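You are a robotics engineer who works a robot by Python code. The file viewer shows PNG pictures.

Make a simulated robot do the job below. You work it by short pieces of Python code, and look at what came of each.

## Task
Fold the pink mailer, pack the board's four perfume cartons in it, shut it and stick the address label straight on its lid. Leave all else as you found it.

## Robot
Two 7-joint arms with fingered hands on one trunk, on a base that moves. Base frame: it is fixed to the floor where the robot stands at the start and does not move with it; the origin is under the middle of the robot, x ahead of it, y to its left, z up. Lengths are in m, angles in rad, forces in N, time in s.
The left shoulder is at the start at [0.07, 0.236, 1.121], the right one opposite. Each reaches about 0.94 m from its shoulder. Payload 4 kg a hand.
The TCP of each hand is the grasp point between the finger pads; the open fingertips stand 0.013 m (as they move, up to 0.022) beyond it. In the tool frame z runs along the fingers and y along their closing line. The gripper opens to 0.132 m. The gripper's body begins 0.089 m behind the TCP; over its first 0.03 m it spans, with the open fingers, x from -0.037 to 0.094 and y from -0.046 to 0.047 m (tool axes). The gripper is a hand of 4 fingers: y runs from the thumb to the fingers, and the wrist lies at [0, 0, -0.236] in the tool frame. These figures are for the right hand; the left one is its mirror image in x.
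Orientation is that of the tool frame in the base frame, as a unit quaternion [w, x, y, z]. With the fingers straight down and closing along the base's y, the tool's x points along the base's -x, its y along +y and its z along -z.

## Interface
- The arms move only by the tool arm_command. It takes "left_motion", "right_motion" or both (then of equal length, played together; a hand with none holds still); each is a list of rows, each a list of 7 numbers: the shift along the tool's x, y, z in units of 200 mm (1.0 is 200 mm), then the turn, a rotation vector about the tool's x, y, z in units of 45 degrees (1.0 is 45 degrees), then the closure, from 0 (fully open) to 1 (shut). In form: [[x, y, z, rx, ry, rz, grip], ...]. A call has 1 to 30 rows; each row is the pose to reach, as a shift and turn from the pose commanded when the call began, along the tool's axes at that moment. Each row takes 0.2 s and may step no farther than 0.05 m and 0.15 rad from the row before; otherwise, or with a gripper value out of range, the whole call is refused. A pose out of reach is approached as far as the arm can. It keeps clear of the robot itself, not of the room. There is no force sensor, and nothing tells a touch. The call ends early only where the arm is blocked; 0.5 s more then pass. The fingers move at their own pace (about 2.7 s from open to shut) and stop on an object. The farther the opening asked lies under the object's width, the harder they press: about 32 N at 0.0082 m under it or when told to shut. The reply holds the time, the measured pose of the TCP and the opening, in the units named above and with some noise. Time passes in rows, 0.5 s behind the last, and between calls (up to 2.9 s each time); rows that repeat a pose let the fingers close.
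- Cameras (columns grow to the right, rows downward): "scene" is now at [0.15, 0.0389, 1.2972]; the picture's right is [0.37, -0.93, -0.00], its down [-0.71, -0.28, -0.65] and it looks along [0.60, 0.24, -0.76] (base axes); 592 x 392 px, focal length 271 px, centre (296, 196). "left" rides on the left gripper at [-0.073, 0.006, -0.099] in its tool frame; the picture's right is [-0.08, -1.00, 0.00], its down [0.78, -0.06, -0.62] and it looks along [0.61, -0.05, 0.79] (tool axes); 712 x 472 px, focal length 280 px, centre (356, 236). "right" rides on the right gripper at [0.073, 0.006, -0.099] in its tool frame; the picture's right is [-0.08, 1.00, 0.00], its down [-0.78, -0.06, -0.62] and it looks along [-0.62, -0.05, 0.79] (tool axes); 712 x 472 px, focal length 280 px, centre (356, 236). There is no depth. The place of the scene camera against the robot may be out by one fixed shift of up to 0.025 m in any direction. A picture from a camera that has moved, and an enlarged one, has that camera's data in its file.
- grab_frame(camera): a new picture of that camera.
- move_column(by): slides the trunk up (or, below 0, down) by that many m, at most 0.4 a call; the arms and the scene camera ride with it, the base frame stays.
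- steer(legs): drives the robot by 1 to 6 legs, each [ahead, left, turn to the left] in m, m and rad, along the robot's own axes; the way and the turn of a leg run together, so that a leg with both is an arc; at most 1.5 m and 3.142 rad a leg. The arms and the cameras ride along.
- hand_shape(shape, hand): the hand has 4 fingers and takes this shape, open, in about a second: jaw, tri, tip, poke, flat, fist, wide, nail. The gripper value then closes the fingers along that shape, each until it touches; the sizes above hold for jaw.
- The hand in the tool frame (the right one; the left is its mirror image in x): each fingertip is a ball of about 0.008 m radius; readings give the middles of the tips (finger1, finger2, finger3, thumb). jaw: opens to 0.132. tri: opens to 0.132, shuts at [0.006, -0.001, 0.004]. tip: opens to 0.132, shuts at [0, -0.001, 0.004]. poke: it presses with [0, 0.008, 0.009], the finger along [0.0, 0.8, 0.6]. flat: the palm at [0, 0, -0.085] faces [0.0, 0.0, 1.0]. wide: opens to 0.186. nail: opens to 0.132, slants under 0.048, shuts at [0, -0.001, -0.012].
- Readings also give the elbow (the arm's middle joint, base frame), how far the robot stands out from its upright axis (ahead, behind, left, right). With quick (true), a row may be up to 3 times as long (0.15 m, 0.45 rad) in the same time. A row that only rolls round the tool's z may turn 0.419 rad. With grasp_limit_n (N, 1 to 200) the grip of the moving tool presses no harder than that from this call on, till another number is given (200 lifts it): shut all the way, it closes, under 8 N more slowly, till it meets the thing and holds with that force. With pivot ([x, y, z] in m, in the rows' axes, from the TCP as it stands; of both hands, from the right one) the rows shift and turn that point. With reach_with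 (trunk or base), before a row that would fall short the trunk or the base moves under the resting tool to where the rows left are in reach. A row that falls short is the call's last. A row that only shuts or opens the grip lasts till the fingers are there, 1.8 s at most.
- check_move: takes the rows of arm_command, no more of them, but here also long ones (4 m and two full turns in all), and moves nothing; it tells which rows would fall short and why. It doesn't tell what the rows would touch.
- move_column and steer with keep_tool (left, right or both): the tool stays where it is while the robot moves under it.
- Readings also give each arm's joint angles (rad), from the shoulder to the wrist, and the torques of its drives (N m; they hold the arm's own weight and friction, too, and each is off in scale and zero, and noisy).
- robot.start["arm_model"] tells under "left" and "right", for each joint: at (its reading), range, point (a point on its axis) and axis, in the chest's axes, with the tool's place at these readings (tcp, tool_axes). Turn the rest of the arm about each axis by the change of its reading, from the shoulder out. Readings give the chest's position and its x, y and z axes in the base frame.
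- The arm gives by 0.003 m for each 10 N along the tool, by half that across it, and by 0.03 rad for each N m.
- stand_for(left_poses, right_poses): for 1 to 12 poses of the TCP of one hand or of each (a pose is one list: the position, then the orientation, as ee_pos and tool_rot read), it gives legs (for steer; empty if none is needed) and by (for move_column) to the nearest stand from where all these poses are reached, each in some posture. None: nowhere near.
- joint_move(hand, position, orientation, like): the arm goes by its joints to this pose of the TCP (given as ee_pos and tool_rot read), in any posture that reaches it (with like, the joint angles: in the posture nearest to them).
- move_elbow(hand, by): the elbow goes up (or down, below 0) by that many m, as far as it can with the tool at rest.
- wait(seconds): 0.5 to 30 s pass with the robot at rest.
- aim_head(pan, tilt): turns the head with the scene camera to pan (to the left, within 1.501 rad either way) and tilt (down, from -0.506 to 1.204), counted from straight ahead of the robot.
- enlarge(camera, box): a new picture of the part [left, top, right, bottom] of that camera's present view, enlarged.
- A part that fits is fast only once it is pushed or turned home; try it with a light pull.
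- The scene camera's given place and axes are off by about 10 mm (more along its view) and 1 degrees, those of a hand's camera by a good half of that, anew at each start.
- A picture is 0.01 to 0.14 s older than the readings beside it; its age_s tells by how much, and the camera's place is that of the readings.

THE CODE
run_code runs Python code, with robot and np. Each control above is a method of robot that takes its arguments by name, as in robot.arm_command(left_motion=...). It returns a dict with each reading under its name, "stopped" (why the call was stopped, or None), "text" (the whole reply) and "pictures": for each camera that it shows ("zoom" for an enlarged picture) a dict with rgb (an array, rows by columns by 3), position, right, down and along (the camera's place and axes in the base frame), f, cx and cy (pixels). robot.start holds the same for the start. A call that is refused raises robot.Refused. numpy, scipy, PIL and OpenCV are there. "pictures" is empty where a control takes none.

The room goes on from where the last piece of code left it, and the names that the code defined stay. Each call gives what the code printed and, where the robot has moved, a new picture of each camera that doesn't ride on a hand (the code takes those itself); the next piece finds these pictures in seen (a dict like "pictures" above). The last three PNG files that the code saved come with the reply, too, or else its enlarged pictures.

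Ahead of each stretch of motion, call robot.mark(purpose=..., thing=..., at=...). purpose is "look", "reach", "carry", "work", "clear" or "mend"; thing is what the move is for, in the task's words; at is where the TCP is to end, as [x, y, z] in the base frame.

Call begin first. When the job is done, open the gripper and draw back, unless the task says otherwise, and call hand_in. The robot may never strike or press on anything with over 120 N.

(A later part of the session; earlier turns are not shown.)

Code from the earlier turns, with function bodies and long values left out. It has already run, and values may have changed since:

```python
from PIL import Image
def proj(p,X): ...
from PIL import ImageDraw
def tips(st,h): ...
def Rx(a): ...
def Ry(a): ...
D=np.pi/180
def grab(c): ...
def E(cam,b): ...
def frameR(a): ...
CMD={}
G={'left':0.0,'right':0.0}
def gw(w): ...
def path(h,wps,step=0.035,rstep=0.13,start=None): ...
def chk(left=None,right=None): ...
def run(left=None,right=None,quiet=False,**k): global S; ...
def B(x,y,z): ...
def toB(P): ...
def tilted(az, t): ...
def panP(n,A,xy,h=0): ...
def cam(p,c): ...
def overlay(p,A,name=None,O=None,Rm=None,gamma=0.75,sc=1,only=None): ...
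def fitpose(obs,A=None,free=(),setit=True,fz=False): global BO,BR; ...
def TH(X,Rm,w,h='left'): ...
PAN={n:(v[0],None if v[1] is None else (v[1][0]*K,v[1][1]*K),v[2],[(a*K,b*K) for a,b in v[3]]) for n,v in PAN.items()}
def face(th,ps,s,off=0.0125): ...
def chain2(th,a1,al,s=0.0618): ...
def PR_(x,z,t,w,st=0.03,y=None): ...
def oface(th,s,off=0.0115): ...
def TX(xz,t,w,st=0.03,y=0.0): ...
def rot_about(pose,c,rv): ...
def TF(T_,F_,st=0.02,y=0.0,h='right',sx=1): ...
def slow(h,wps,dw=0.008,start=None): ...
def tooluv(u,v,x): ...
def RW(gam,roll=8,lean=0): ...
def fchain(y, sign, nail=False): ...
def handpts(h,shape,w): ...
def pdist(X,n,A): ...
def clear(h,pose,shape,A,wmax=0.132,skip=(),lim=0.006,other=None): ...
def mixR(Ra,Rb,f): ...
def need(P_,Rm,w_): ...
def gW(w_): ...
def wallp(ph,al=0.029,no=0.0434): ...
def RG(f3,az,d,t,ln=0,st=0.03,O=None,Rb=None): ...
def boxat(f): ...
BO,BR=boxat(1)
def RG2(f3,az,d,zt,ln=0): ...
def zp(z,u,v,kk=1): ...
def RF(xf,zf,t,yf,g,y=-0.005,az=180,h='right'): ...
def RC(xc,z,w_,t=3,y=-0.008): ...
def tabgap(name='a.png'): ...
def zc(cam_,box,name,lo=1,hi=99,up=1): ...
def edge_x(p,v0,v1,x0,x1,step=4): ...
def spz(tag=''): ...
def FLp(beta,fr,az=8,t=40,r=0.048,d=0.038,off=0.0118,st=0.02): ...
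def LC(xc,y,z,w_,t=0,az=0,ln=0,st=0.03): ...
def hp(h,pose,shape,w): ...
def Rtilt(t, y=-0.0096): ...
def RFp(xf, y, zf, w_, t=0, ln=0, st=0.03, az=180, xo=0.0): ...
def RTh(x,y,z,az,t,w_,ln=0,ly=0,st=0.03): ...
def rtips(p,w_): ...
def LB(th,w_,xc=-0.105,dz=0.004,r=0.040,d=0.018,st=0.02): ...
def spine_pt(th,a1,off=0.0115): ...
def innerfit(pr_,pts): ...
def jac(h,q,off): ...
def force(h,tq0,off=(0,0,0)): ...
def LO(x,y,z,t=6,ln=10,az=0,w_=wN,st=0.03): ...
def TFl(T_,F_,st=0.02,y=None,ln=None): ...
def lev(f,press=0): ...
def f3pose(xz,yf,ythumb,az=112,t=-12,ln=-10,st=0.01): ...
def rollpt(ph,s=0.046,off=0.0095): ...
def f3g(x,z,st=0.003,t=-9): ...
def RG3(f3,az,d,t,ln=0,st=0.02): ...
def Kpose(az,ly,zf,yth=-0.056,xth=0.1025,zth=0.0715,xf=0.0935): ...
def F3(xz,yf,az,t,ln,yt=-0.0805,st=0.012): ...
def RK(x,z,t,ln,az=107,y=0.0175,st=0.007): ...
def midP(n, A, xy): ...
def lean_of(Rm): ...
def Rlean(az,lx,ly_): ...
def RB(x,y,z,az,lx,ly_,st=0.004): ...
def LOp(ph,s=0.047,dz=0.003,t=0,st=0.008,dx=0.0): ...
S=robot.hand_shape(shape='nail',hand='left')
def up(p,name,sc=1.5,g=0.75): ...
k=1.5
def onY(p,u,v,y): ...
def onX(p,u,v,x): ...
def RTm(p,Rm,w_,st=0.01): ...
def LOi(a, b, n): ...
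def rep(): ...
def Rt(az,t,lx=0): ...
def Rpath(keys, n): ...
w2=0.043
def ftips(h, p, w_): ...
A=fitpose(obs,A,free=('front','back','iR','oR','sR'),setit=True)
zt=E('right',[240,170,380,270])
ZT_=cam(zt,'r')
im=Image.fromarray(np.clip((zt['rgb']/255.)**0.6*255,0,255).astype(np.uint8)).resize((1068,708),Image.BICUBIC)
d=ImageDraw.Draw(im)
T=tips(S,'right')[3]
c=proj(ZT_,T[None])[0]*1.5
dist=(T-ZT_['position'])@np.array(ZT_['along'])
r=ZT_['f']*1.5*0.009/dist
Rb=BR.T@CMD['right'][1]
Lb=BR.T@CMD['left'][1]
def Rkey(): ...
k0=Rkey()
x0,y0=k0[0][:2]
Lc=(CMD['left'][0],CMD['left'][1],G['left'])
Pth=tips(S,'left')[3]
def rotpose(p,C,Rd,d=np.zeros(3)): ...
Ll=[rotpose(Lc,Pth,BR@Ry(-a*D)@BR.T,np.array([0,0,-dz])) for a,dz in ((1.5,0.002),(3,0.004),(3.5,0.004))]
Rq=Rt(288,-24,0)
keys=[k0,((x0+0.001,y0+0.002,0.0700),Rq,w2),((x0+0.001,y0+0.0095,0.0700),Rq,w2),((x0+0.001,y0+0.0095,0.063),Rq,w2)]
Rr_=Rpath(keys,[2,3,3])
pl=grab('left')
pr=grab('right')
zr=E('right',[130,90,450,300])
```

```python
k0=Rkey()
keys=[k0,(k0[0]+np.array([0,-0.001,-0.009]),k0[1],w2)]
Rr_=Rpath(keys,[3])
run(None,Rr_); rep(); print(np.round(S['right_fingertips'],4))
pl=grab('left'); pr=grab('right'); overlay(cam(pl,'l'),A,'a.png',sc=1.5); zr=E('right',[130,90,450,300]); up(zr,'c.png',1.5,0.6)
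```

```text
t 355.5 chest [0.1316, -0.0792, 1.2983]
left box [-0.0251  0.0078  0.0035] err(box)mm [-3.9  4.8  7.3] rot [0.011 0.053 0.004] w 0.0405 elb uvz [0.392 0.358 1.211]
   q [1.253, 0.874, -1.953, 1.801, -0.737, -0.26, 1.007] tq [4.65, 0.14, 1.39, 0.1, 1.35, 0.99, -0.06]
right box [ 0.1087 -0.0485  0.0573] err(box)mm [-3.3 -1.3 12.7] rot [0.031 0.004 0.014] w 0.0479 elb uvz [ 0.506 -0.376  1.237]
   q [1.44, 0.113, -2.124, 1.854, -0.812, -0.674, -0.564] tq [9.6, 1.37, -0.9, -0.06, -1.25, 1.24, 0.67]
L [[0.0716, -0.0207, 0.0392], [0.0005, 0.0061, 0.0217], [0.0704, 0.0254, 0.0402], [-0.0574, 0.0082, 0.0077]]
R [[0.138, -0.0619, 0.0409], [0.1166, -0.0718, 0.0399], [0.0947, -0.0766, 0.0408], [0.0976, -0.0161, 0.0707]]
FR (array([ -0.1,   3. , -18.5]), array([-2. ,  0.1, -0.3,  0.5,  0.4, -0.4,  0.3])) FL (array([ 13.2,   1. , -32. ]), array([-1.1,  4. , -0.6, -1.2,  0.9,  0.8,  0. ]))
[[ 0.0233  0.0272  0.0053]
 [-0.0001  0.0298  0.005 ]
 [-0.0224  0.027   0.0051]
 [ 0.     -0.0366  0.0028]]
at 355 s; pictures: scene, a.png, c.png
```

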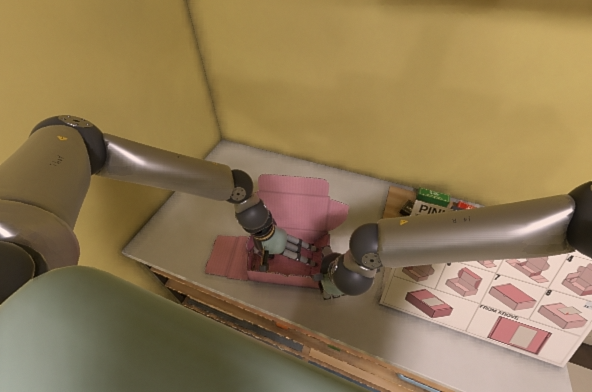

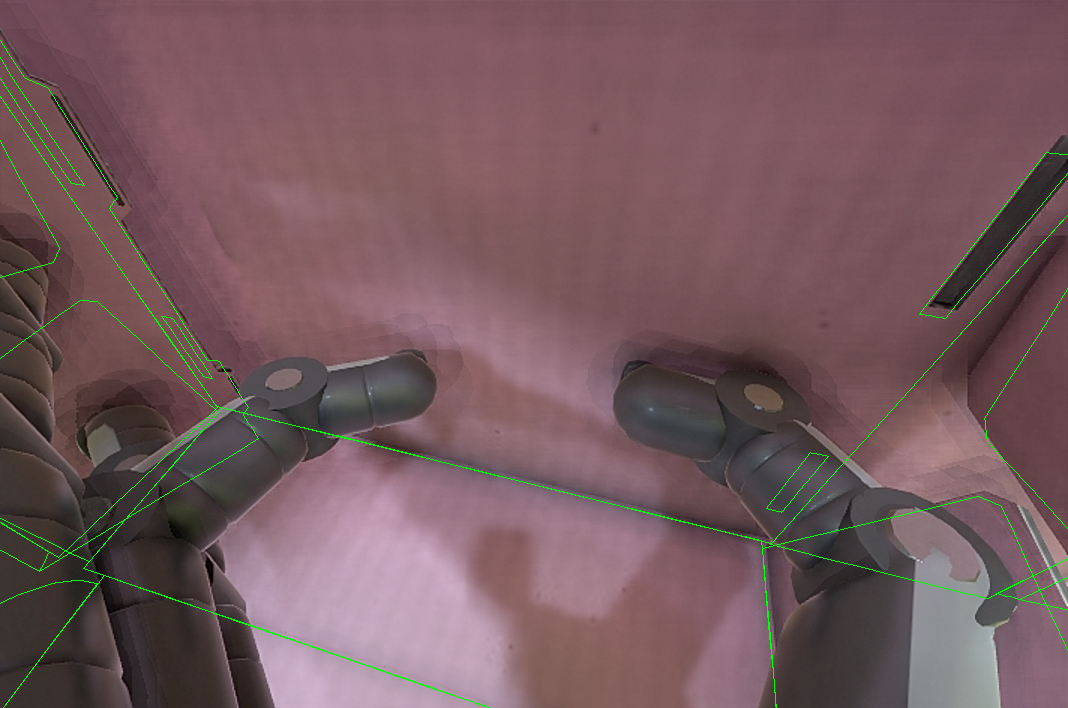

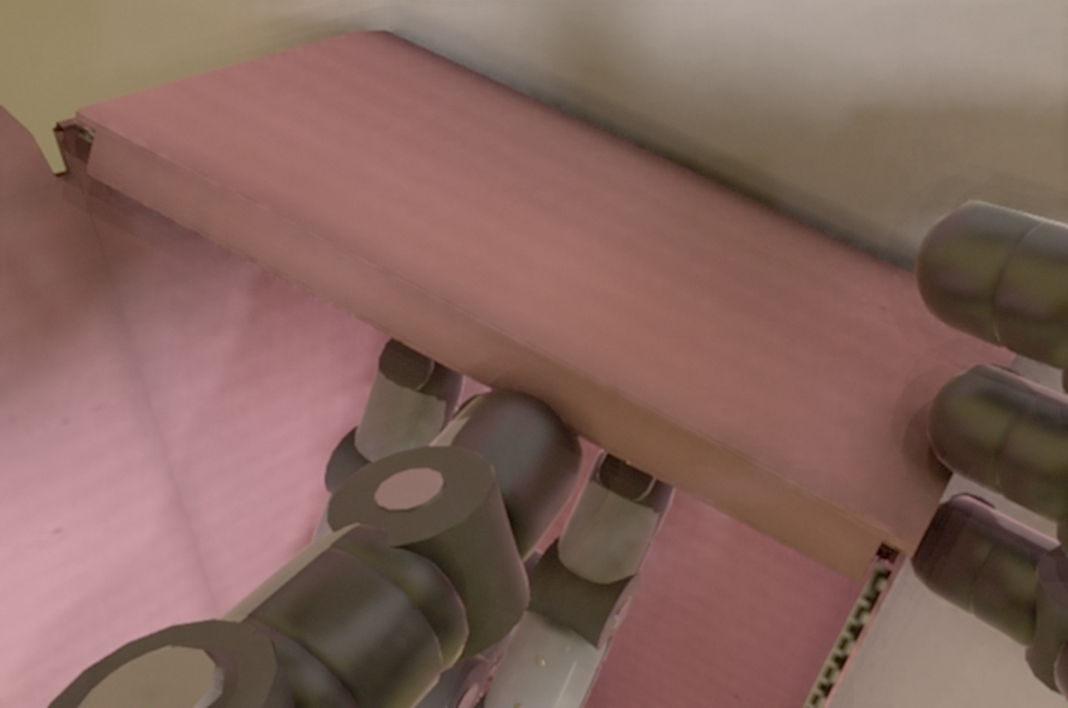

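```python
def LN(p,az,ln,t=0,w_=0.0,st=0.03):
    Rm=BR@Rx(ln*D)@tilted(az,t); return (B(*p)-Rm@np.array([0,-0.001,-0.012]),Rm,gw(w_),st)
print(PAN['eBL'][3])
AA=dict(A); AA.update(back=80,eBL=66,front=90,sR=50,iR=80)
pe=panP('eBL',AA,(-0.135,0.1255))[0]; print(pe)
Lc=(CMD['left'][0],CMD['left'][1],G['left'])
w1=(Lc[0]+BR@np.array([-0.012,0,0.030]),Lc[1],Lc[2],0.015)
w2_=LN((-0.075,0.020,0.085),-12,12,4,0.02,0.025)
w3=LN((pe[0],pe[1],0.086),-22,18,0,0.001,0.02)
L=path('left',[w1,w2_,w3])
Rnow=(CMD['right'][0],CMD['right'][1],G['right'])
for p in L: print(clear('left',p,'nail',AA,other=('right',Rnow,'jaw',0.132)))
chk(L,None)
```

```text
[(np.float64(-0.10477720258042014), np.float64(0.07116942062066274)), (np.float64(-0.16606198144821308), np.float64(0.07116942062066274)), (np.float64(-0.16902737397407402), np.float64(0.07413481314652369)), (np.float64(-0.16902737397407402), np.float64(0.11268491598271602)), (np.float64(-0.14431576959189946), np.float64(0.1255349502614468)), (np.float64(-0.10477720258042014), np.float64(0.12899457487495122))]
[-0.1171  0.0514  0.0607]
[('base', 'th1', -7), ('iR', 'f1_2', -2), ('eFL', 'th0', 1), ('table', 'th1', -4)]
[('base', 'th1', 3), ('eFL', 'th0', -2)]
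[('eFL', 'th0', -1)]
[]
[]
[]
[]
[]
[]
every row is in reach
left fingertips at the last pose, as now bent (base frame): [[0.464, 0.281, 0.816], [0.465, 0.358, 0.831], [0.506, 0.294, 0.829], [0.449, 0.414, 0.839]]
at 355 s; pictures: scene
```

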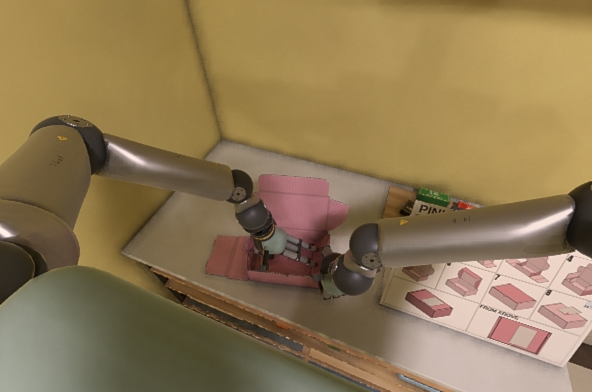

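```python
w1=(Lc[0]+BR@np.array([-0.002,0,0.036]),BR@Ry(4*D)@BR.T@Lc[1],Lc[2],0.018)
w2_=LN((-0.060,0.018,0.085),-12,12,4,0.02,0.025)
L=path('left',[w1,w2_,w3])
for p in L: print(clear('left',p,'nail',AA,other=('right',Rnow,'jaw',0.132)))
robot.mark(purpose='reach',thing='back-left ear of the mailer',at=list(L[-1][0]))
run(L,None); rep(); tqL1=S['left_joint torques']
pl=grab('left'); pr=grab('right'); overlay(cam(pl,'l'),AA,'a.png',sc=1.5); zr=E('right',[130,90,450,300]); up(zr,'c.png',1.5,0.6)
```

```text
[('base', 'th1', -3), ('iR', 'f1_2', -5), ('eFL', 'th0', 5), ('table', 'th1', 0)]
[('iR', 'f1_2', 3), ('eFL', 'th0', 5), ('hand', 'f1_2', 'th2', 15)]
[('hand', 'f1_2', 'th1', 14)]
[]
[]
[]
[]
[]
[]
[]
t 358.6 chest [0.1367, -0.076, 1.2973]
left box [-0.1149  0.054   0.0702] err(box)mm [ 1.2 -0.7 -4.3] rot [-0.005  0.003  0.007] w 0.0 elb uvz [0.374 0.385 1.258]
   q [1.452, 0.993, -2.021, 2.002, -0.967, -0.572, 0.78] tq [14.04, 2.16, 7.79, 1.7, 0.16, -0.17, -0.02]
right box [ 0.1111 -0.0464  0.043 ] err(box)mm [-0.9  0.7 -1.6] rot [ 0.003  0.002 -0.004] w 0.0393 elb uvz [ 0.502 -0.375  1.23 ]
   q [1.426, 0.11, -2.126, 1.831, -0.82, -0.654, -0.555] tq [17.51, -1.05, 7.15, 2.43, 0.05, -0.22, 0.23]
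L [[-0.0364, -0.0008, 0.0569], [-0.1114, 0.0491, 0.0814], [-0.0202, 0.041, 0.0692], [-0.121, 0.0522, 0.085]]
R [[0.1402, -0.0608, 0.027], [0.118, -0.0675, 0.028], [0.0961, -0.0739, 0.0278], [0.102, -0.0183, 0.0518]]
FR (array([-1.3, -1.7,  3.4]), array([-0.7,  0.1,  0.2,  0.1, -0.1, -0.1, -0. ])) FL (array([ 0.5,  1.4, -4.3]), array([-1. ,  0.1,  0.7,  0.2, -0.1, -0.1,  0.1]))
at 359 s; pictures: scene, a.png, c.png
```

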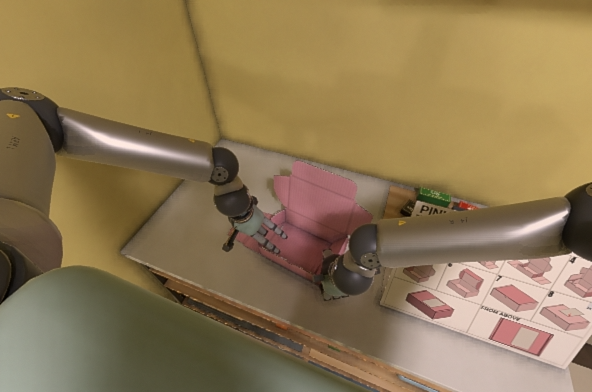

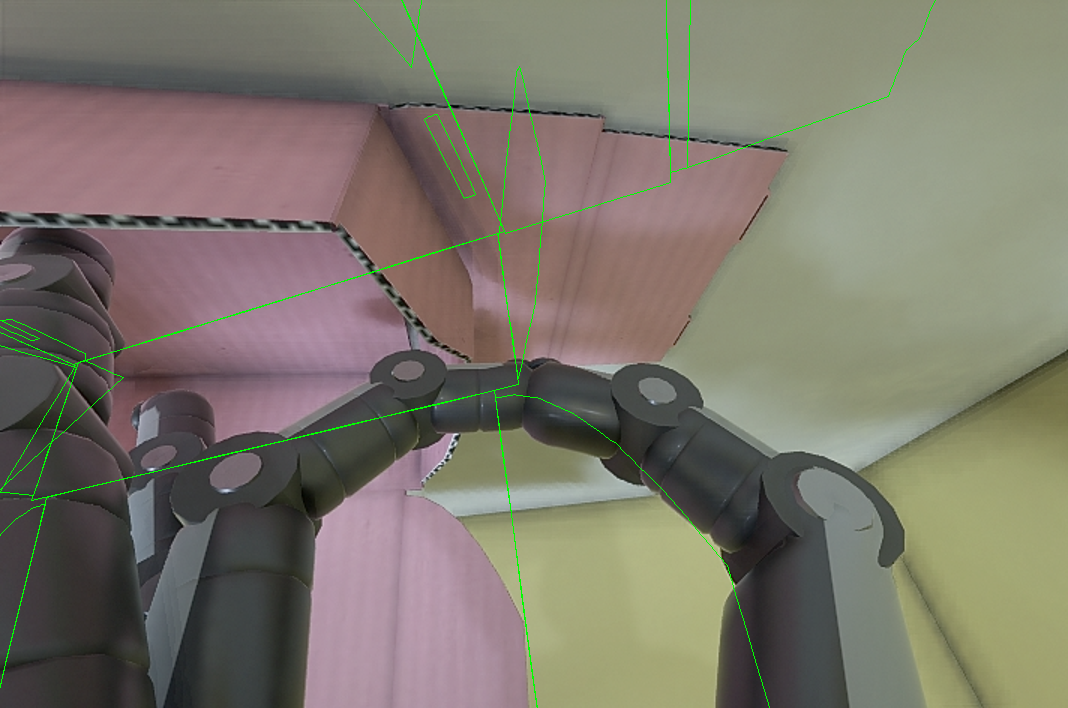

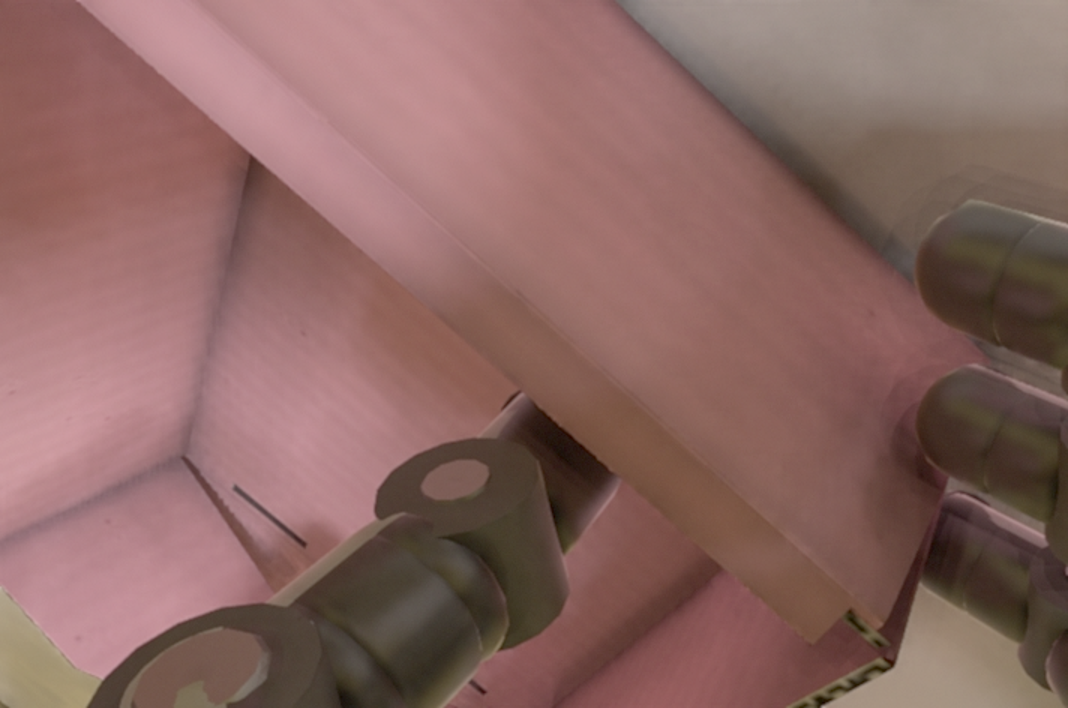

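```python
ze=E('scene',[200,150,390,320]); up(ze,'a.png',1.8,0.7); up(pr,'b.png',1.5,0.65); up(pl,'c.png',1.5,0.7)
```

```text
at 359 s; pictures: a.png, b.png, c.png
```

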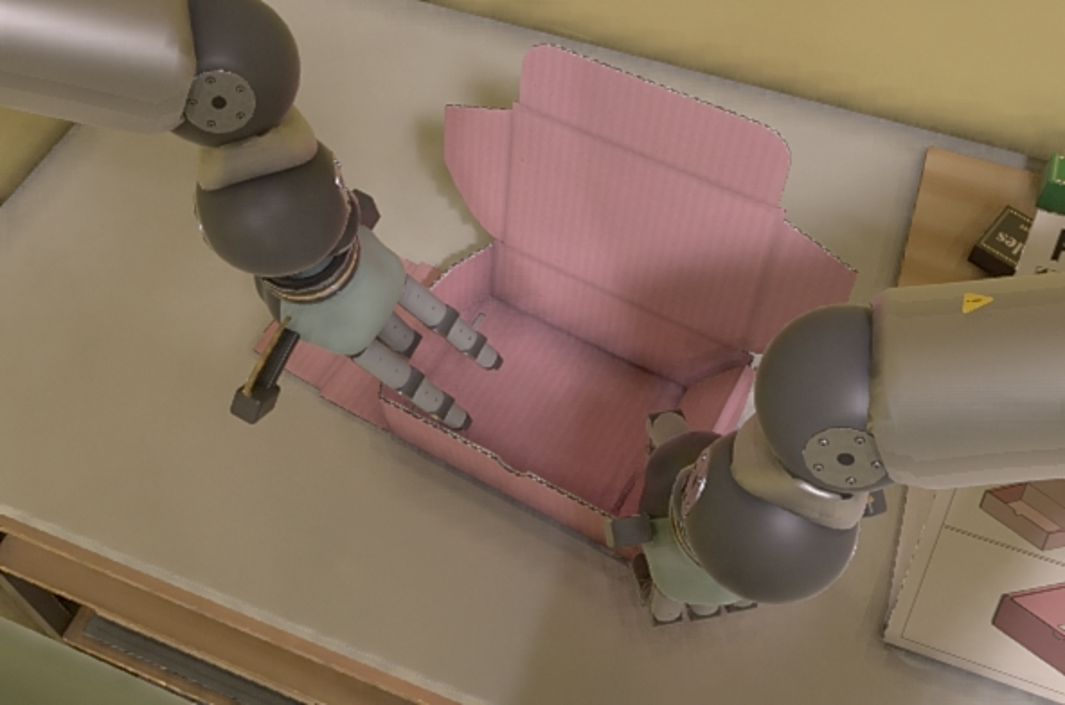

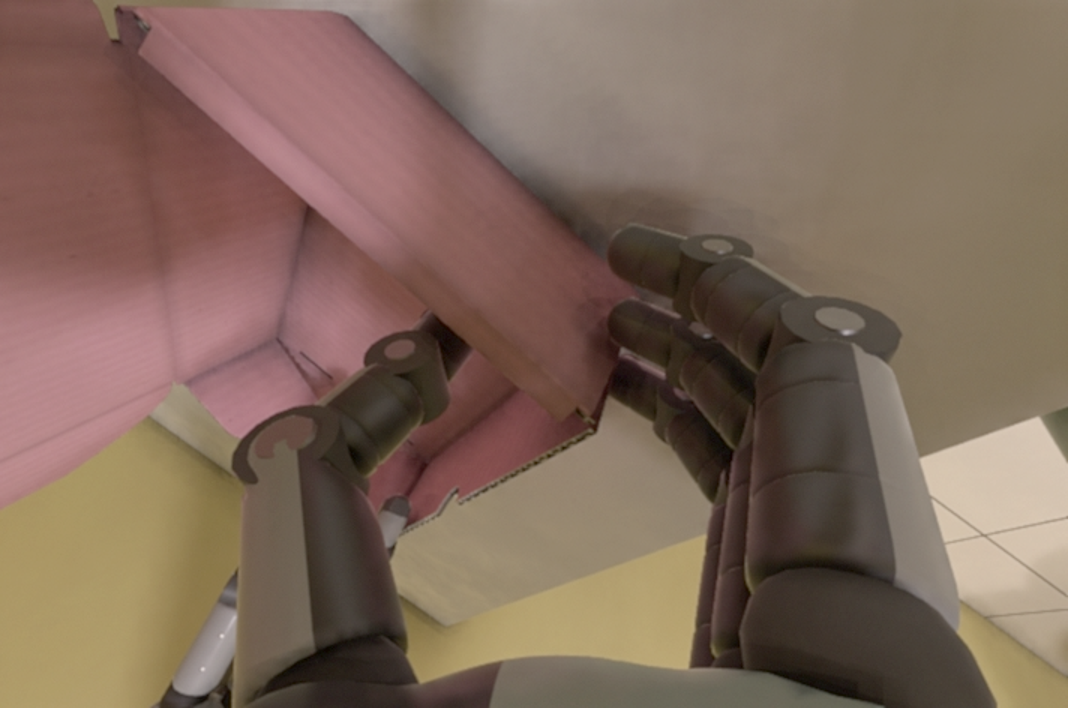

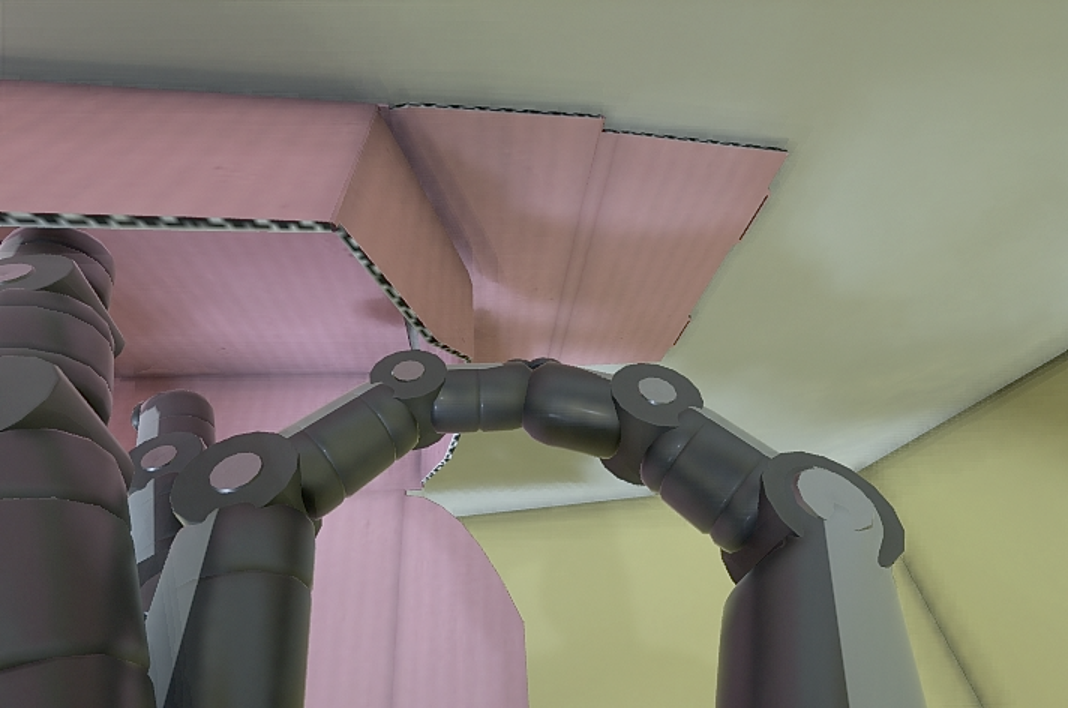

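```python
pl_=cam(pl,'l'); pr_=cam(pr,'r'); ZE=cam(ze,'s'); ZR=cam(zr,'r')
obs=[('wFL',pl_,338/k,226/k),('iFL',pl_,787/k,152/k),(('oL',(-0.170,-0.0697)),pl_,604/k,118/k),(('back',(-0.103,0.131)),pl_,421/k,490/k),
 ('wFR',ZR,892/k,665/k),(('back',(0.103,0.131)),pr_,119/k,8/k),(('base',(-0.1015,0.0505)),ZR,235/k,487/k),(('base',(-0.1015,0.0225)),ZR,305/k,545/k),
 (('oR',(0.17,-0.0697)),ZR,878/k,630/k),(('iR',(0.176,-0.0657)),ZR,812/k,642/k),(('iR',(0.176,0.0657)),pr_,139/k,52/k),(('oR',(0.17,0.0697)),pr_,149/k,8/k),(('base',(0.109,0.0697)),pr_,345/k,13/k),
 ('lidR',ZE,783/1.8,209/1.8),('lidL',ZE,520/1.8,103/1.8),('wFL',ZE,380/1.8,395/1.8),(('base',(-0.1033,0.0682)),ZE,490/1.8,297/1.8),('iBR',ZE,683/1.8,393/1.8)]
BR=frameR(np.arctan2(BR[1,1],BR[0,1])-0.4)
A=fitpose(obs[:-1],AA,free=('front','back','oR','sR'),setit=True)
A=fitpose(obs,A,free=('front','back','oR','sR','iR'),setit=True)
rep(); print(np.round(S['right_fingertips'],4))
Rb=BR.T@CMD['right'][1]; print('az',np.arctan2(Rb[1,1],Rb[0,1])/D%360,lean_of(CMD['right'][1]),Rkey()[0])
overlay(pr_,A,'b.png',sc=1.5); overlay(ZE,A,'a.png',sc=1.8); overlay(pl_,A,'c.png',sc=1.5)
```

```text
pose uvz [0.595 0.028 0.753] yaw rel table -8.4 shift(box) [17.7 49.6 -0.1] {'front': 85.2, 'back': 80.9, 'oR': 89.2, 'sR': 46.6} res mm [2.2 2.4 2.4 2.1 1.1 1.  0.6 0.9 0.7 1.7 1.1 2.  0.7 1.8 4.  3.  0.4]
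pose uvz [0.595 0.028 0.753] yaw rel table -8.5 shift(box) [ 0.  -0.5 -0. ] {'front': 85.5, 'back': 80.8, 'oR': 89.6, 'sR': 69.3, 'iR': 77.6} res mm [2.3 2.2 2.2 2.3 0.9 1.1 0.6 1.2 1.  1.7 2.9 2.6 1.  1.7 3.8 3.  0.7 4.8]
L [[-0.0511, -0.0639, 0.057], [-0.1395, -0.047, 0.0815], [-0.0523, -0.0192, 0.0693], [-0.1496, -0.0479, 0.0851]]
R [[0.135, -0.0508, 0.0271], [0.1171, -0.0656, 0.0281], [0.0994, -0.0799, 0.0279], [0.0833, -0.0264, 0.0519]]
FR (array([-0.5, -2.1,  3.4]), array([-0.7,  0.1,  0.2,  0.1, -0.1, -0.1, -0. ])) FL (array([-0.1,  1.5, -4.3]), array([-1. ,  0.1,  0.7,  0.2, -0.1, -0.1,  0.1]))
[[ 0.0233  0.0272  0.0053]
 [ 0.0001  0.0264  0.0046]
 [-0.0227  0.0259  0.005 ]
 [-0.0001 -0.0306  0.0041]]
az 310.81646761664217 [ 16.2 -18.6] [ 0.0836 -0.0257  0.0541]
at 359 s; pictures: b.png, a.png, c.png
```

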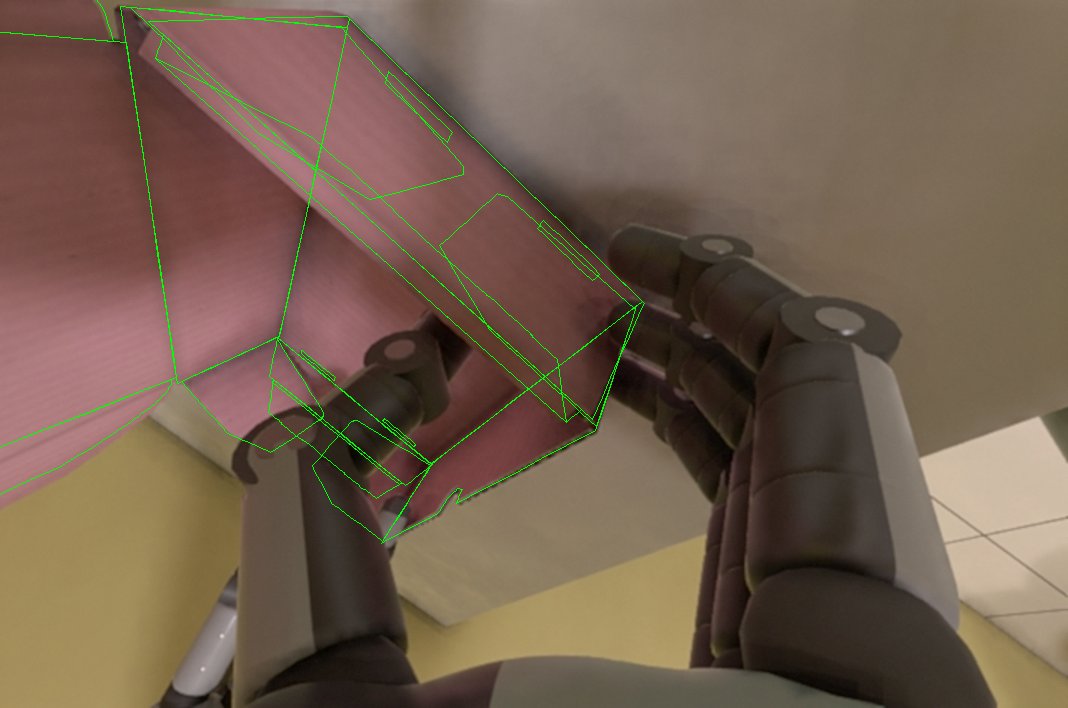

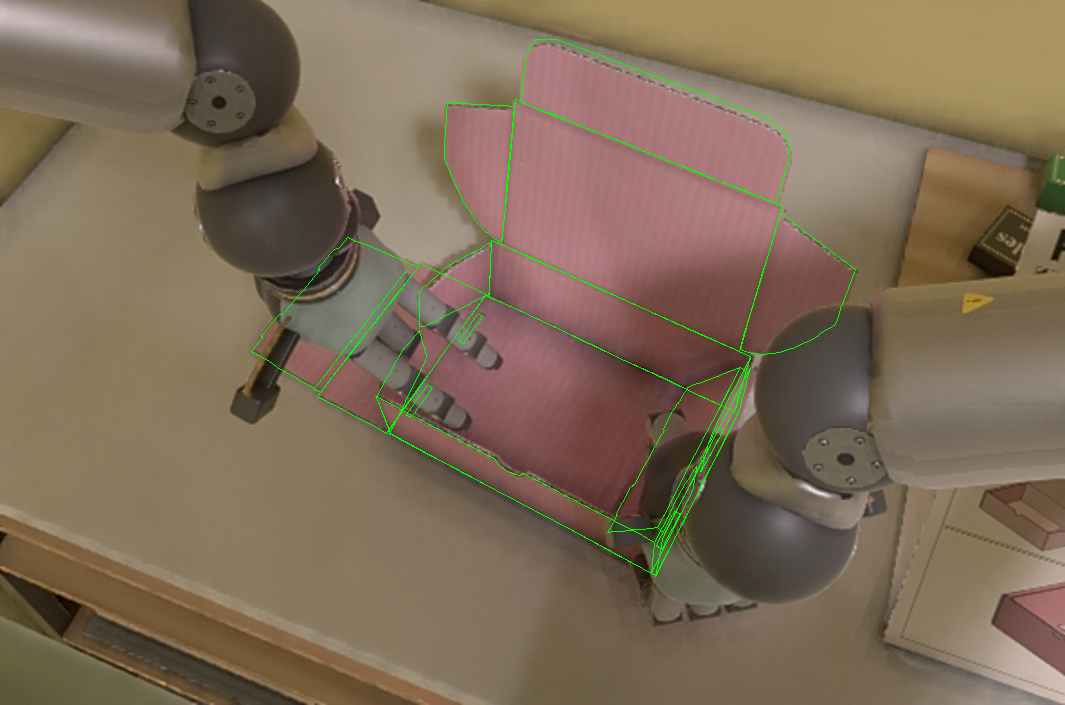

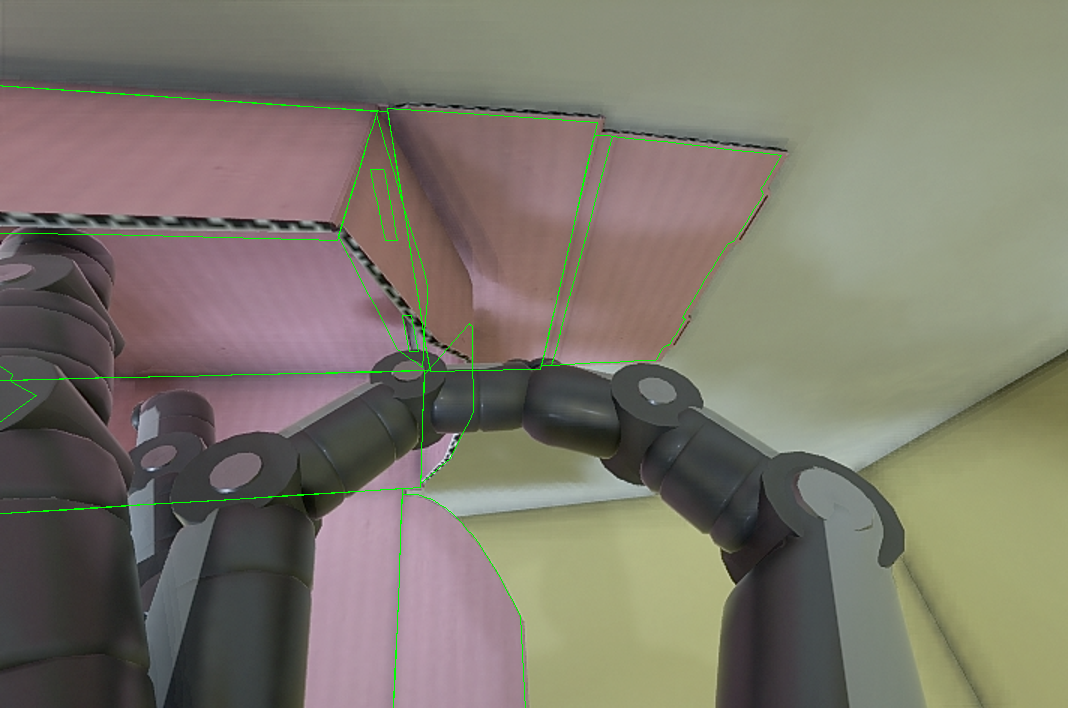

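```python
A.update(sR=50,iR=96,eFL=74)
pe=panP('eBL',A,(-0.137,0.112))[0]; print(pe)
az_=-(90-A['eBL'])
wA=LN((pe[0],pe[1]-0.006,0.082),az_,18,0,0.024,0.03); wB=LN((pe[0],pe[1],pe[2]+0.004),az_,18,0,0.024,0.016)
L=path('left',[wA,wB])
Rnow=(CMD['right'][0],CMD['right'][1],G['right'])
for p in L: print(clear('left',p,'nail',A,other=('right',Rnow,'jaw',0.132)))
robot.mark(purpose='reach',thing='back-left ear of the mailer',at=list(L[-1][0]))
run(L,None); rep(); tqL1=S['left_joint torques']
pl=grab('left'); overlay(cam(pl,'l'),A,'a.png',sc=1.5)
```

```text
[-0.1179  0.0466  0.0475]
[]
[]
[]
[]
[]
[]
t 360.5 chest [0.1366, -0.0763, 1.2966]
left box [-0.1156  0.0511  0.0339] err(box)mm [ 1.4  1.2 -6. ] rot [-0.006  0.007  0.003] w 0.0228 elb uvz [0.423 0.339 1.248]
   q [1.438, 0.794, -2.066, 1.669, -0.745, -0.349, 0.23] tq [18.3, 2.15, 8.28, 0.83, 0.55, -0.07, -0.03]
right box [ 0.1026 -0.0487  0.0429] err(box)mm [-1.1  0.4 -1.8] rot [ 0.002  0.003 -0.004] w 0.0393 elb uvz [ 0.504 -0.372  1.236]
   q [1.442, 0.099, -2.142, 1.834, -0.812, -0.648, -0.539] tq [17.43, -0.81, 7.72, 1.86, 0.06, -0.23, 0.22]
L [[-0.0311, -0.0115, 0.025], [-0.0973, 0.0402, 0.0418], [-0.0121, 0.0277, 0.0384], [-0.1346, 0.0554, 0.0495]]
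R [[0.1351, -0.0507, 0.0269], [0.1172, -0.0655, 0.0279], [0.0994, -0.0798, 0.0277], [0.0826, -0.0256, 0.0526]]
FR (array([-1.5, -1.2,  2.4]), array([-0.8,  0.4,  0.7, -0.1, -0.2, -0. , -0. ])) FL (array([-0.6,  1.5,  1.4]), array([ 0.8, -0.2, -0.5, -0.8,  0. ,  0.3,  0. ]))
at 360 s; pictures: scene, a.png
```

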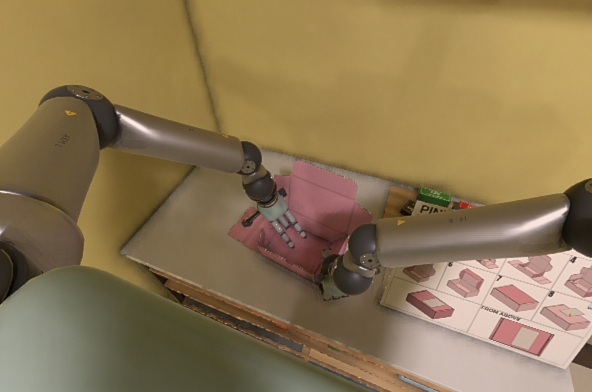

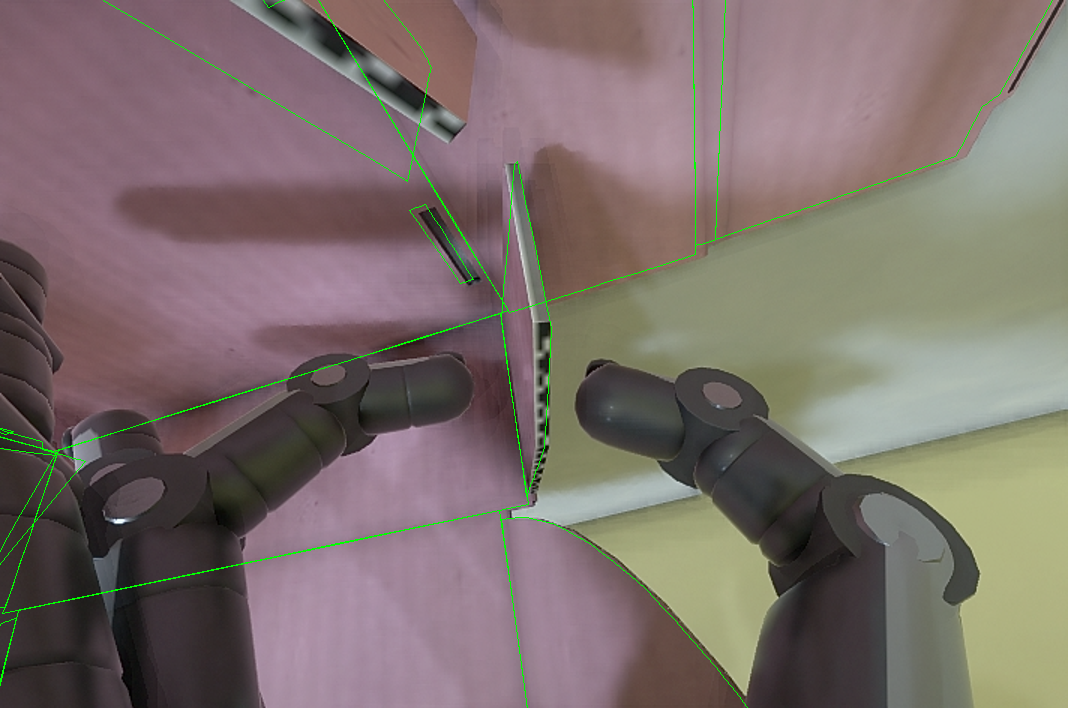

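```python
P0,Rl=CMD['left'][0].copy(),CMD['left'][1].copy()
run([(P0,Rl,1.0)],None,quiet=True); print('w',S['left_opening'] if 'left_opening' in S else [k_ for k_ in S if 'left' in k_])
L=[]
for th,dz in ((84,0.003),(87.5,0.004),(91,0.005)):
    AA=dict(A); AA['back']=th; p=panP('eBL',AA,(-0.137,0.112))[0]; L.append((P0+BR@(p-pe)-np.array([0,0,dz]),Rl,1.0))
robot.mark(purpose='work',thing='back wall of the mailer',at=list(L[-1][0]))
run(L,None); rep(); print(force('left',tqL1,(0,0,-0.012)))
pl=grab('left'); pr=grab('right'); AA=dict(A); AA['back']=90
overlay(cam(pl,'l'),AA,'a.png',sc=1.5); overlay(cam(pr,'r'),AA,'b.png',sc=1.5)
```

```text
w ['left_ee_pos', 'left_tool_rot', 'left_grip_width', 'left_shape', 'left_fingertips', 'left_joint angles', 'left_joint torques', 'left_elbow', "left joints allow a turn about the tool's z of", 'trunk travel left (down, up)']
t 363.3 chest [0.1366, -0.0761, 1.2971]
left box [-0.1167  0.0443  0.0303] err(box)mm [0.3 2.4 0.1] rot [-0.002 -0.002  0.001] w 0.0005 elb uvz [0.42  0.342 1.244]
   q [1.422, 0.81, -2.068, 1.679, -0.721, -0.358, 0.22] tq [13.03, 1.74, 5.28, 0.68, -0.17, 0.25, -0.21]
right box [ 0.1028 -0.0489  0.0429] err(box)mm [-0.9  0.2 -1.8] rot [ 0.002  0.003 -0.004] w 0.0393 elb uvz [ 0.504 -0.372  1.236]
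   q [1.442, 0.099, -2.143, 1.833, -0.81, -0.646, -0.541] tq [17.27, -0.98, 7.46, 2.21, 0.2, -0.13, 0.24]
L [[-0.0502, -0.0068, 0.0122], [-0.1113, 0.0386, 0.0409], [-0.0329, 0.0326, 0.0249], [-0.1265, 0.0443, 0.0454]]
R [[0.1352, -0.051, 0.0269], [0.1173, -0.0657, 0.0279], [0.0996, -0.0801, 0.0277], [0.0827, -0.0258, 0.0526]]
FR (array([-1.5, -1.7,  2.4]), array([-0.7,  0.4,  0.4,  0. , -0. , -0.1, -0. ])) FL (array([ 0.1,  1.5, -9.1]), array([ 0.5, -0.2, -0.2, -0.9,  0. ,  0.3, -0.1]))
(array([  0.2,   0.4, -10.6]), array([-0.3, -0.2,  0.3,  0.1, -0.1, -0.1, -0.2]))
at 363 s; pictures: scene, a.png, b.png
```

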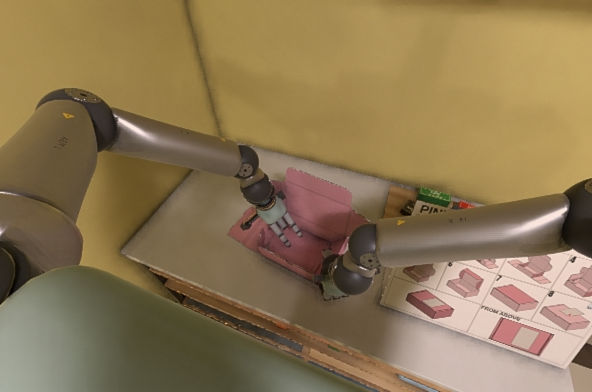

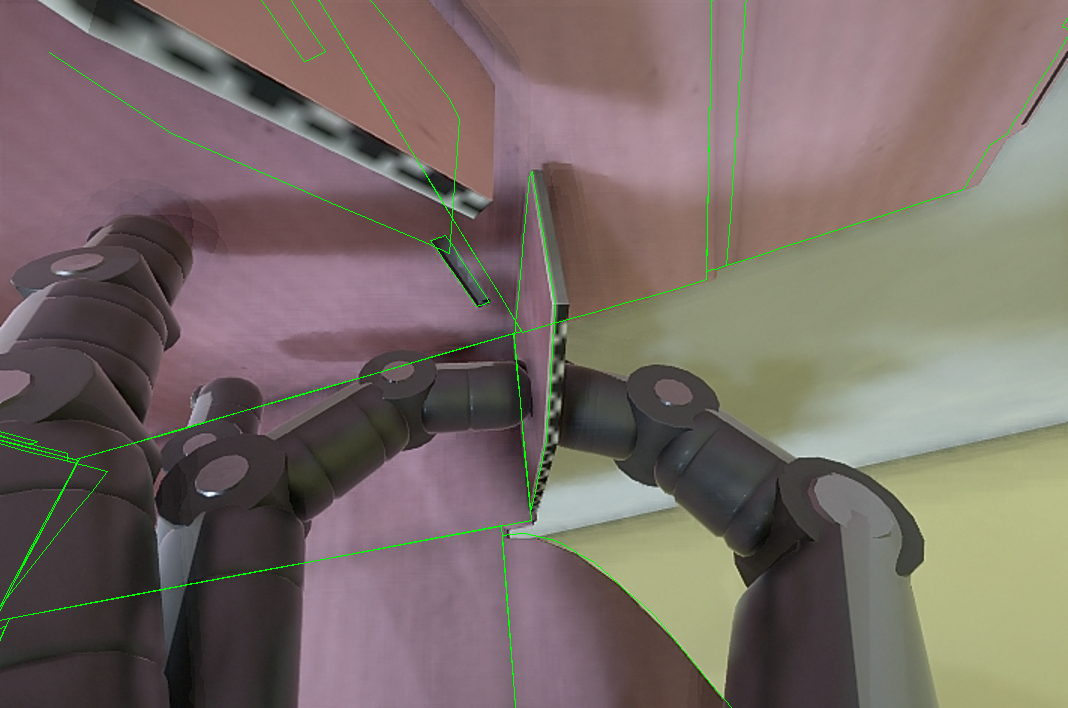

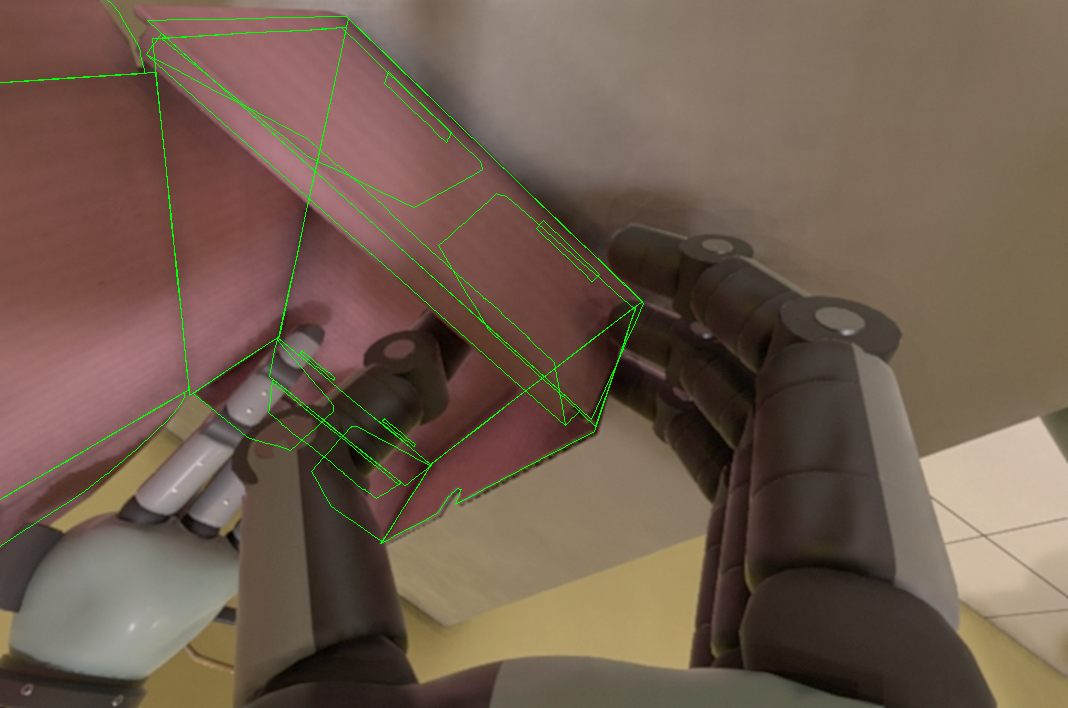

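```python
A.update(back=88.5)
def RF2(p,az,t,w_,lx=0,st=0.01):  # right pose from middle finger's tip reading
    Rm=BR@Ry(lx*D)@tilted(az,t); return (B(*p)-Rm@np.array([0,w_/2+0.0082,0.005]),Rm,gw(w_),st)
AF=dict(A); AF.update(front=90,back=89,oR=90,sR=70,iR=110)
res=[]
for tr,zf in ((-12,0.022),(-20,0.019)):
    RFin=RF2((0.1175,-0.0641,zf),311,tr,0.022)
    print('right',tr,clear('right',RFin,'jaw',AF), toB(RFin[0]+RFin[1]@np.array([0,-0.021,0.004])))
    best=[]
    for digit in ('f2','th'):
      for az in range(-90,30,10):
        for lx in (0,-8,-15):
          for ly in (0,-6,-12):
            for y in (0.02,0.03,0.04,0.05):
              for w_ in ((0.0,) if digit=='f2' else (0.0,0.03,0.06)):
                Rm=Rlean(az,lx,ly); off=np.array([0,w_/2+0.0082,0.005]) if digit=='f2' else np.array([0,-w_/2-0.0102,0.004])
                pose=(B(0.1035,y,0.068)-Rm@off,Rm,gw(w_))
                c=clear('left',pose,'jaw',AF,skip=('sR','iR','oR','eBR','eFR'),lim=0.02,other=('right',RFin,'jaw',0.132))
                m=min([e[-1] for e in c]+[20]); best.append((m,digit,az,lx,ly,y,w_,c))
    for lx in (0,-8,-15):
        for dg in ('f2','th'):
            b=max([e for e in best if e[3]==lx and e[1]==dg],key=lambda e:e[0]-0.05*abs(e[4])); print('  ',b)
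```

```text
right -12 [('front', 'f3_2', -1), ('eFR', 'f2_2', 2), ('oR', 'f2_2', -1), ('sR', 'th1', 4), ('iR', 'th2', -2)] [ 0.0918 -0.0346  0.0313]
   (0, 'f2', -50, 0, 0, 0.02, 0.0, [('lid', 'palm', 2), ('tuck', 'palm', 4), ('fR', 'palm', 2), ('hand', 'f1_0', 'palm', 0)])
   (-3, 'th', -90, 0, 0, 0.03, 0.0, [('lid', 'th0', 2), ('tuck', 'palm', 15), ('fR', 'th0', 0), ('hand', 'f3_0', 'palm', -3)])
   (4, 'f2', -40, -8, -6, 0.03, 0.0, [('back', 'th2', 18), ('lid', 'th0', 4), ('tuck', 'palm', 8), ('fR', 'palm', 13), ('hand', 'f1_0', 'th0', 5)])
   (0, 'th', -50, -8, -6, 0.04, 0.0, [('back', 'th2', 19), ('lid', 'th0', 2), ('tuck', 'palm', 10), ('fR', 'palm', 9), ('hand', 'palm', 'palm', 0)])
   (6, 'f2', -30, -15, -6, 0.03, 0.0, [('back', 'f3_2', 17), ('lid', 'palm', 7), ('tuck', 'block', 6), ('fR', 'f3_2', 13), ('hand', 'f1_1', 'th0', 7)])
   (2, 'th', -40, -15, -6, 0.04, 0.0, [('back', 'th2', 19), ('lid', 'th0', 5), ('tuck', 'palm', 10), ('fR', 'palm', 14), ('hand', 'f1_0', 'palm', 2)])
right -20 [('front', 'f3_2', -1), ('eFR', 'f2_2', 2), ('oR', 'f2_2', -1), ('sR', 'th1', -1), ('iR', 'th2', -3)] [ 0.0929 -0.0358  0.0337]
   (9, 'f2', -30, 0, -6, 0.03, 0.0, [('back', 'f3_2', 16), ('lid', 'palm', 9), ('tuck', 'palm', 10), ('fR', 'palm', 11), ('hand', 'f1_1', 'th0', 13)])
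   (7, 'th', -40, 0, -6, 0.04, 0.0, [('back', 'th2', 20), ('lid', 'th0', 7), ('tuck', 'palm', 12), ('fR', 'palm', 8), ('hand', 'f1_0', 'palm', 11)])
   (8, 'f2', -30, -8, -12, 0.03, 0.0, [('back', 'f3_2', 17), ('lid', 'th0', 16), ('fR', 'f3_2', 13), ('hand', 'f1_0', 'th0', 8)])
   (8, 'th', -30, -8, -6, 0.04, 0.0, [('back', 'th2', 20), ('lid', 'palm', 8), ('tuck', 'palm', 10), ('fR', 'palm', 10), ('hand', 'cam', 'palm', 12)])
   (10, 'f2', -20, -15, -12, 0.03, 0.0, [('back', 'f3_2', 15), ('lid', 'f3_2', 16), ('tuck', 'block', 19), ('fR', 'f3_2', 12), ('hand', 'f1_1', 'th0', 10)])
   (12, 'th', -30, -15, -12, 0.04, 0.0, [('back', 'th2', 20), ('lid', 'th0', 14), ('fR', 'f3_2', 15), ('hand', 'f1_0', 'palm', 12)])
at 363 s; pictures: none, as the robot has not moved
```

```python
def RF2m(p,Rm,w_,st=0.01): return (B(*p)-Rm@np.array([0,w_/2+0.0082,0.005]),Rm,gw(w_),st)
def bestleft(RFin,lxs=(0,-8,-15)):
    best=[]
    for az in range(-70,10,10):
        for lx in lxs:
          for ly in (0,-5,-10):
            for y in (0.02,0.03,0.04,0.05):
                Rm=Rlean(az,lx,ly); off=np.array([0,0.0082,0.005])
                pose=(B(0.1035,y,0.068)-Rm@off,Rm,1.0)
                c=clear('left',pose,'jaw',AF,skip=('sR','iR','oR','eBR','eFR'),lim=0.02,other=('right',RFin,'jaw',0.132))
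                m=min([e[-1] for e in c]+[20]); best.append((m,az,lx,ly,y,c))
    for lx in lxs: print('    ',max([e for e in best if e[2]==lx],key=lambda e:e[0]-0.05*abs(e[3])))
for lx,ly,zf in ((0,-12,0.02),(0,-20,0.02),(4,-20,0.02),(4,-28,0.02),(8,-22,0.018)):
    Rm=Rlean(311,lx,ly); RFin=RF2m((0.1175,-0.0641,zf),Rm,0.022)
    print('right',lx,ly,clear('right',RFin,'jaw',AF), toB(RFin[0]+RFin[1]@np.array([0,-0.021,0.004])),ftips('right',RFin,0.022)[2])
    bestleft(RFin)
print(np.round(fchain(0.021,-1),4))
```

```text
right 0 -12 [('front', 'f3_2', -1), ('eFR', 'f2_2', 2), ('oR', 'f2_2', -1), ('iR', 'th2', -1)] [ 0.0908 -0.0349  0.0272] [ 0.1003 -0.079   0.0168]
     (2, -40, 0, -5, 0.03, [('back', 'f3_2', 19), ('lid', 'th0', 4), ('tuck', 'palm', 6), ('fR', 'palm', 5), ('hand', 'cam', 'palm', 2)])
     (3, -40, -8, -5, 0.03, [('back', 'th2', 18), ('lid', 'th0', 3), ('tuck', 'palm', 6), ('fR', 'palm', 11), ('hand', 'f1_0', 'palm', 6)])
     (4, -30, -15, -5, 0.03, [('back', 'f3_2', 17), ('lid', 'palm', 5), ('tuck', 'block', 4), ('fR', 'f3_2', 13), ('hand', 'f1_0', 'palm', 7)])
right 0 -20 [('front', 'f3_2', -1), ('eFR', 'f2_2', 2), ('oR', 'f2_2', -1), ('iR', 'th2', -1)] [ 0.0902 -0.0367  0.031 ] [ 0.1006 -0.0788  0.0147]
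     (11, -40, 0, -5, 0.02, [('lid', 'th0', 14), ('tuck', 'palm', 15), ('fR', 'palm', 15), ('hand', 'cam', 'palm', 11)])
     (13, -40, -8, -5, 0.02, [('lid', 'th0', 13), ('tuck', 'palm', 16), ('fR', 'palm', 20), ('hand', 'f1_0', 'palm', 14)])
     (13, -30, -15, -5, 0.02, [('lid', 'palm', 15), ('tuck', 'block', 14), ('hand', 'cam', 'palm', 13)])
right 4 -20 [('front', 'f3_2', -1), ('eFR', 'f2_2', 2), ('oR', 'f2_2', -1), ('iR', 'th2', -1)] [ 0.0907 -0.037   0.0328] [ 0.1004 -0.0789  0.0158]
     (13, -40, 0, -5, 0.02, [('lid', 'th0', 14), ('tuck', 'palm', 15), ('fR', 'palm', 15), ('hand', 'f1_1', 'th0', 13)])
     (12, -30, -8, -5, 0.02, [('lid', 'palm', 16), ('tuck', 'block', 14), ('hand', 'cam', 'palm', 12)])
     (13, -30, -15, -10, 0.03, [('back', 'f3_2', 18), ('lid', 'th0', 13), ('tuck', 'block', 17), ('fR', 'f3_2', 14), ('hand', 'cam', 'palm', 17)])
right 4 -28 [('front', 'f3_2', -1), ('eFR', 'f2_2', 2), ('oR', 'f2_2', -1), ('iR', 'th2', -1)] [ 0.0899 -0.0396  0.0361] [ 0.1009 -0.0786  0.0135]
     (19, -40, 0, -10, 0.02, [('lid', 'th0', 19), ('hand', 'f1_1', 'th0', 20)])
     (18, -40, -8, -10, 0.02, [('lid', 'th0', 18), ('hand', 'f1_1', 'th0', 18)])
     (19, -30, -15, -10, 0.02, [('hand', 'f1_1', 'th0', 19)])
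right 8 -22 [('front', 'f3_2', -1), ('eFR', 'f2_2', 2), ('oR', 'f2_2', -1), ('sR', 'th1', 4), ('iR', 'th2', -2)] [ 0.0913 -0.0377  0.0334] [ 0.1004 -0.079   0.0144]
     (13, -40, 0, -5, 0.02, [('lid', 'th0', 14), ('tuck', 'palm', 15), ('fR', 'palm', 15), ('hand', 'f1_1', 'th0', 13)])
     (14, -30, -8, -5, 0.02, [('lid', 'palm', 16), ('tuck', 'block', 14), ('hand', 'f1_1', 'th0', 14)])
     (13, -30, -15, -10, 0.03, [('back', 'f3_2', 18), ('lid', 'th0', 13), ('tuck', 'block', 17), ('fR', 'f3_2', 14), ('hand', 'f1_1', 'th0', 18)])
[[-0.02   -0.09  ]
 [-0.0446 -0.0443]
 [-0.0304 -0.0136]
 [-0.021   0.005 ]]
at 363 s; pictures: none, as the robot has not moved
```

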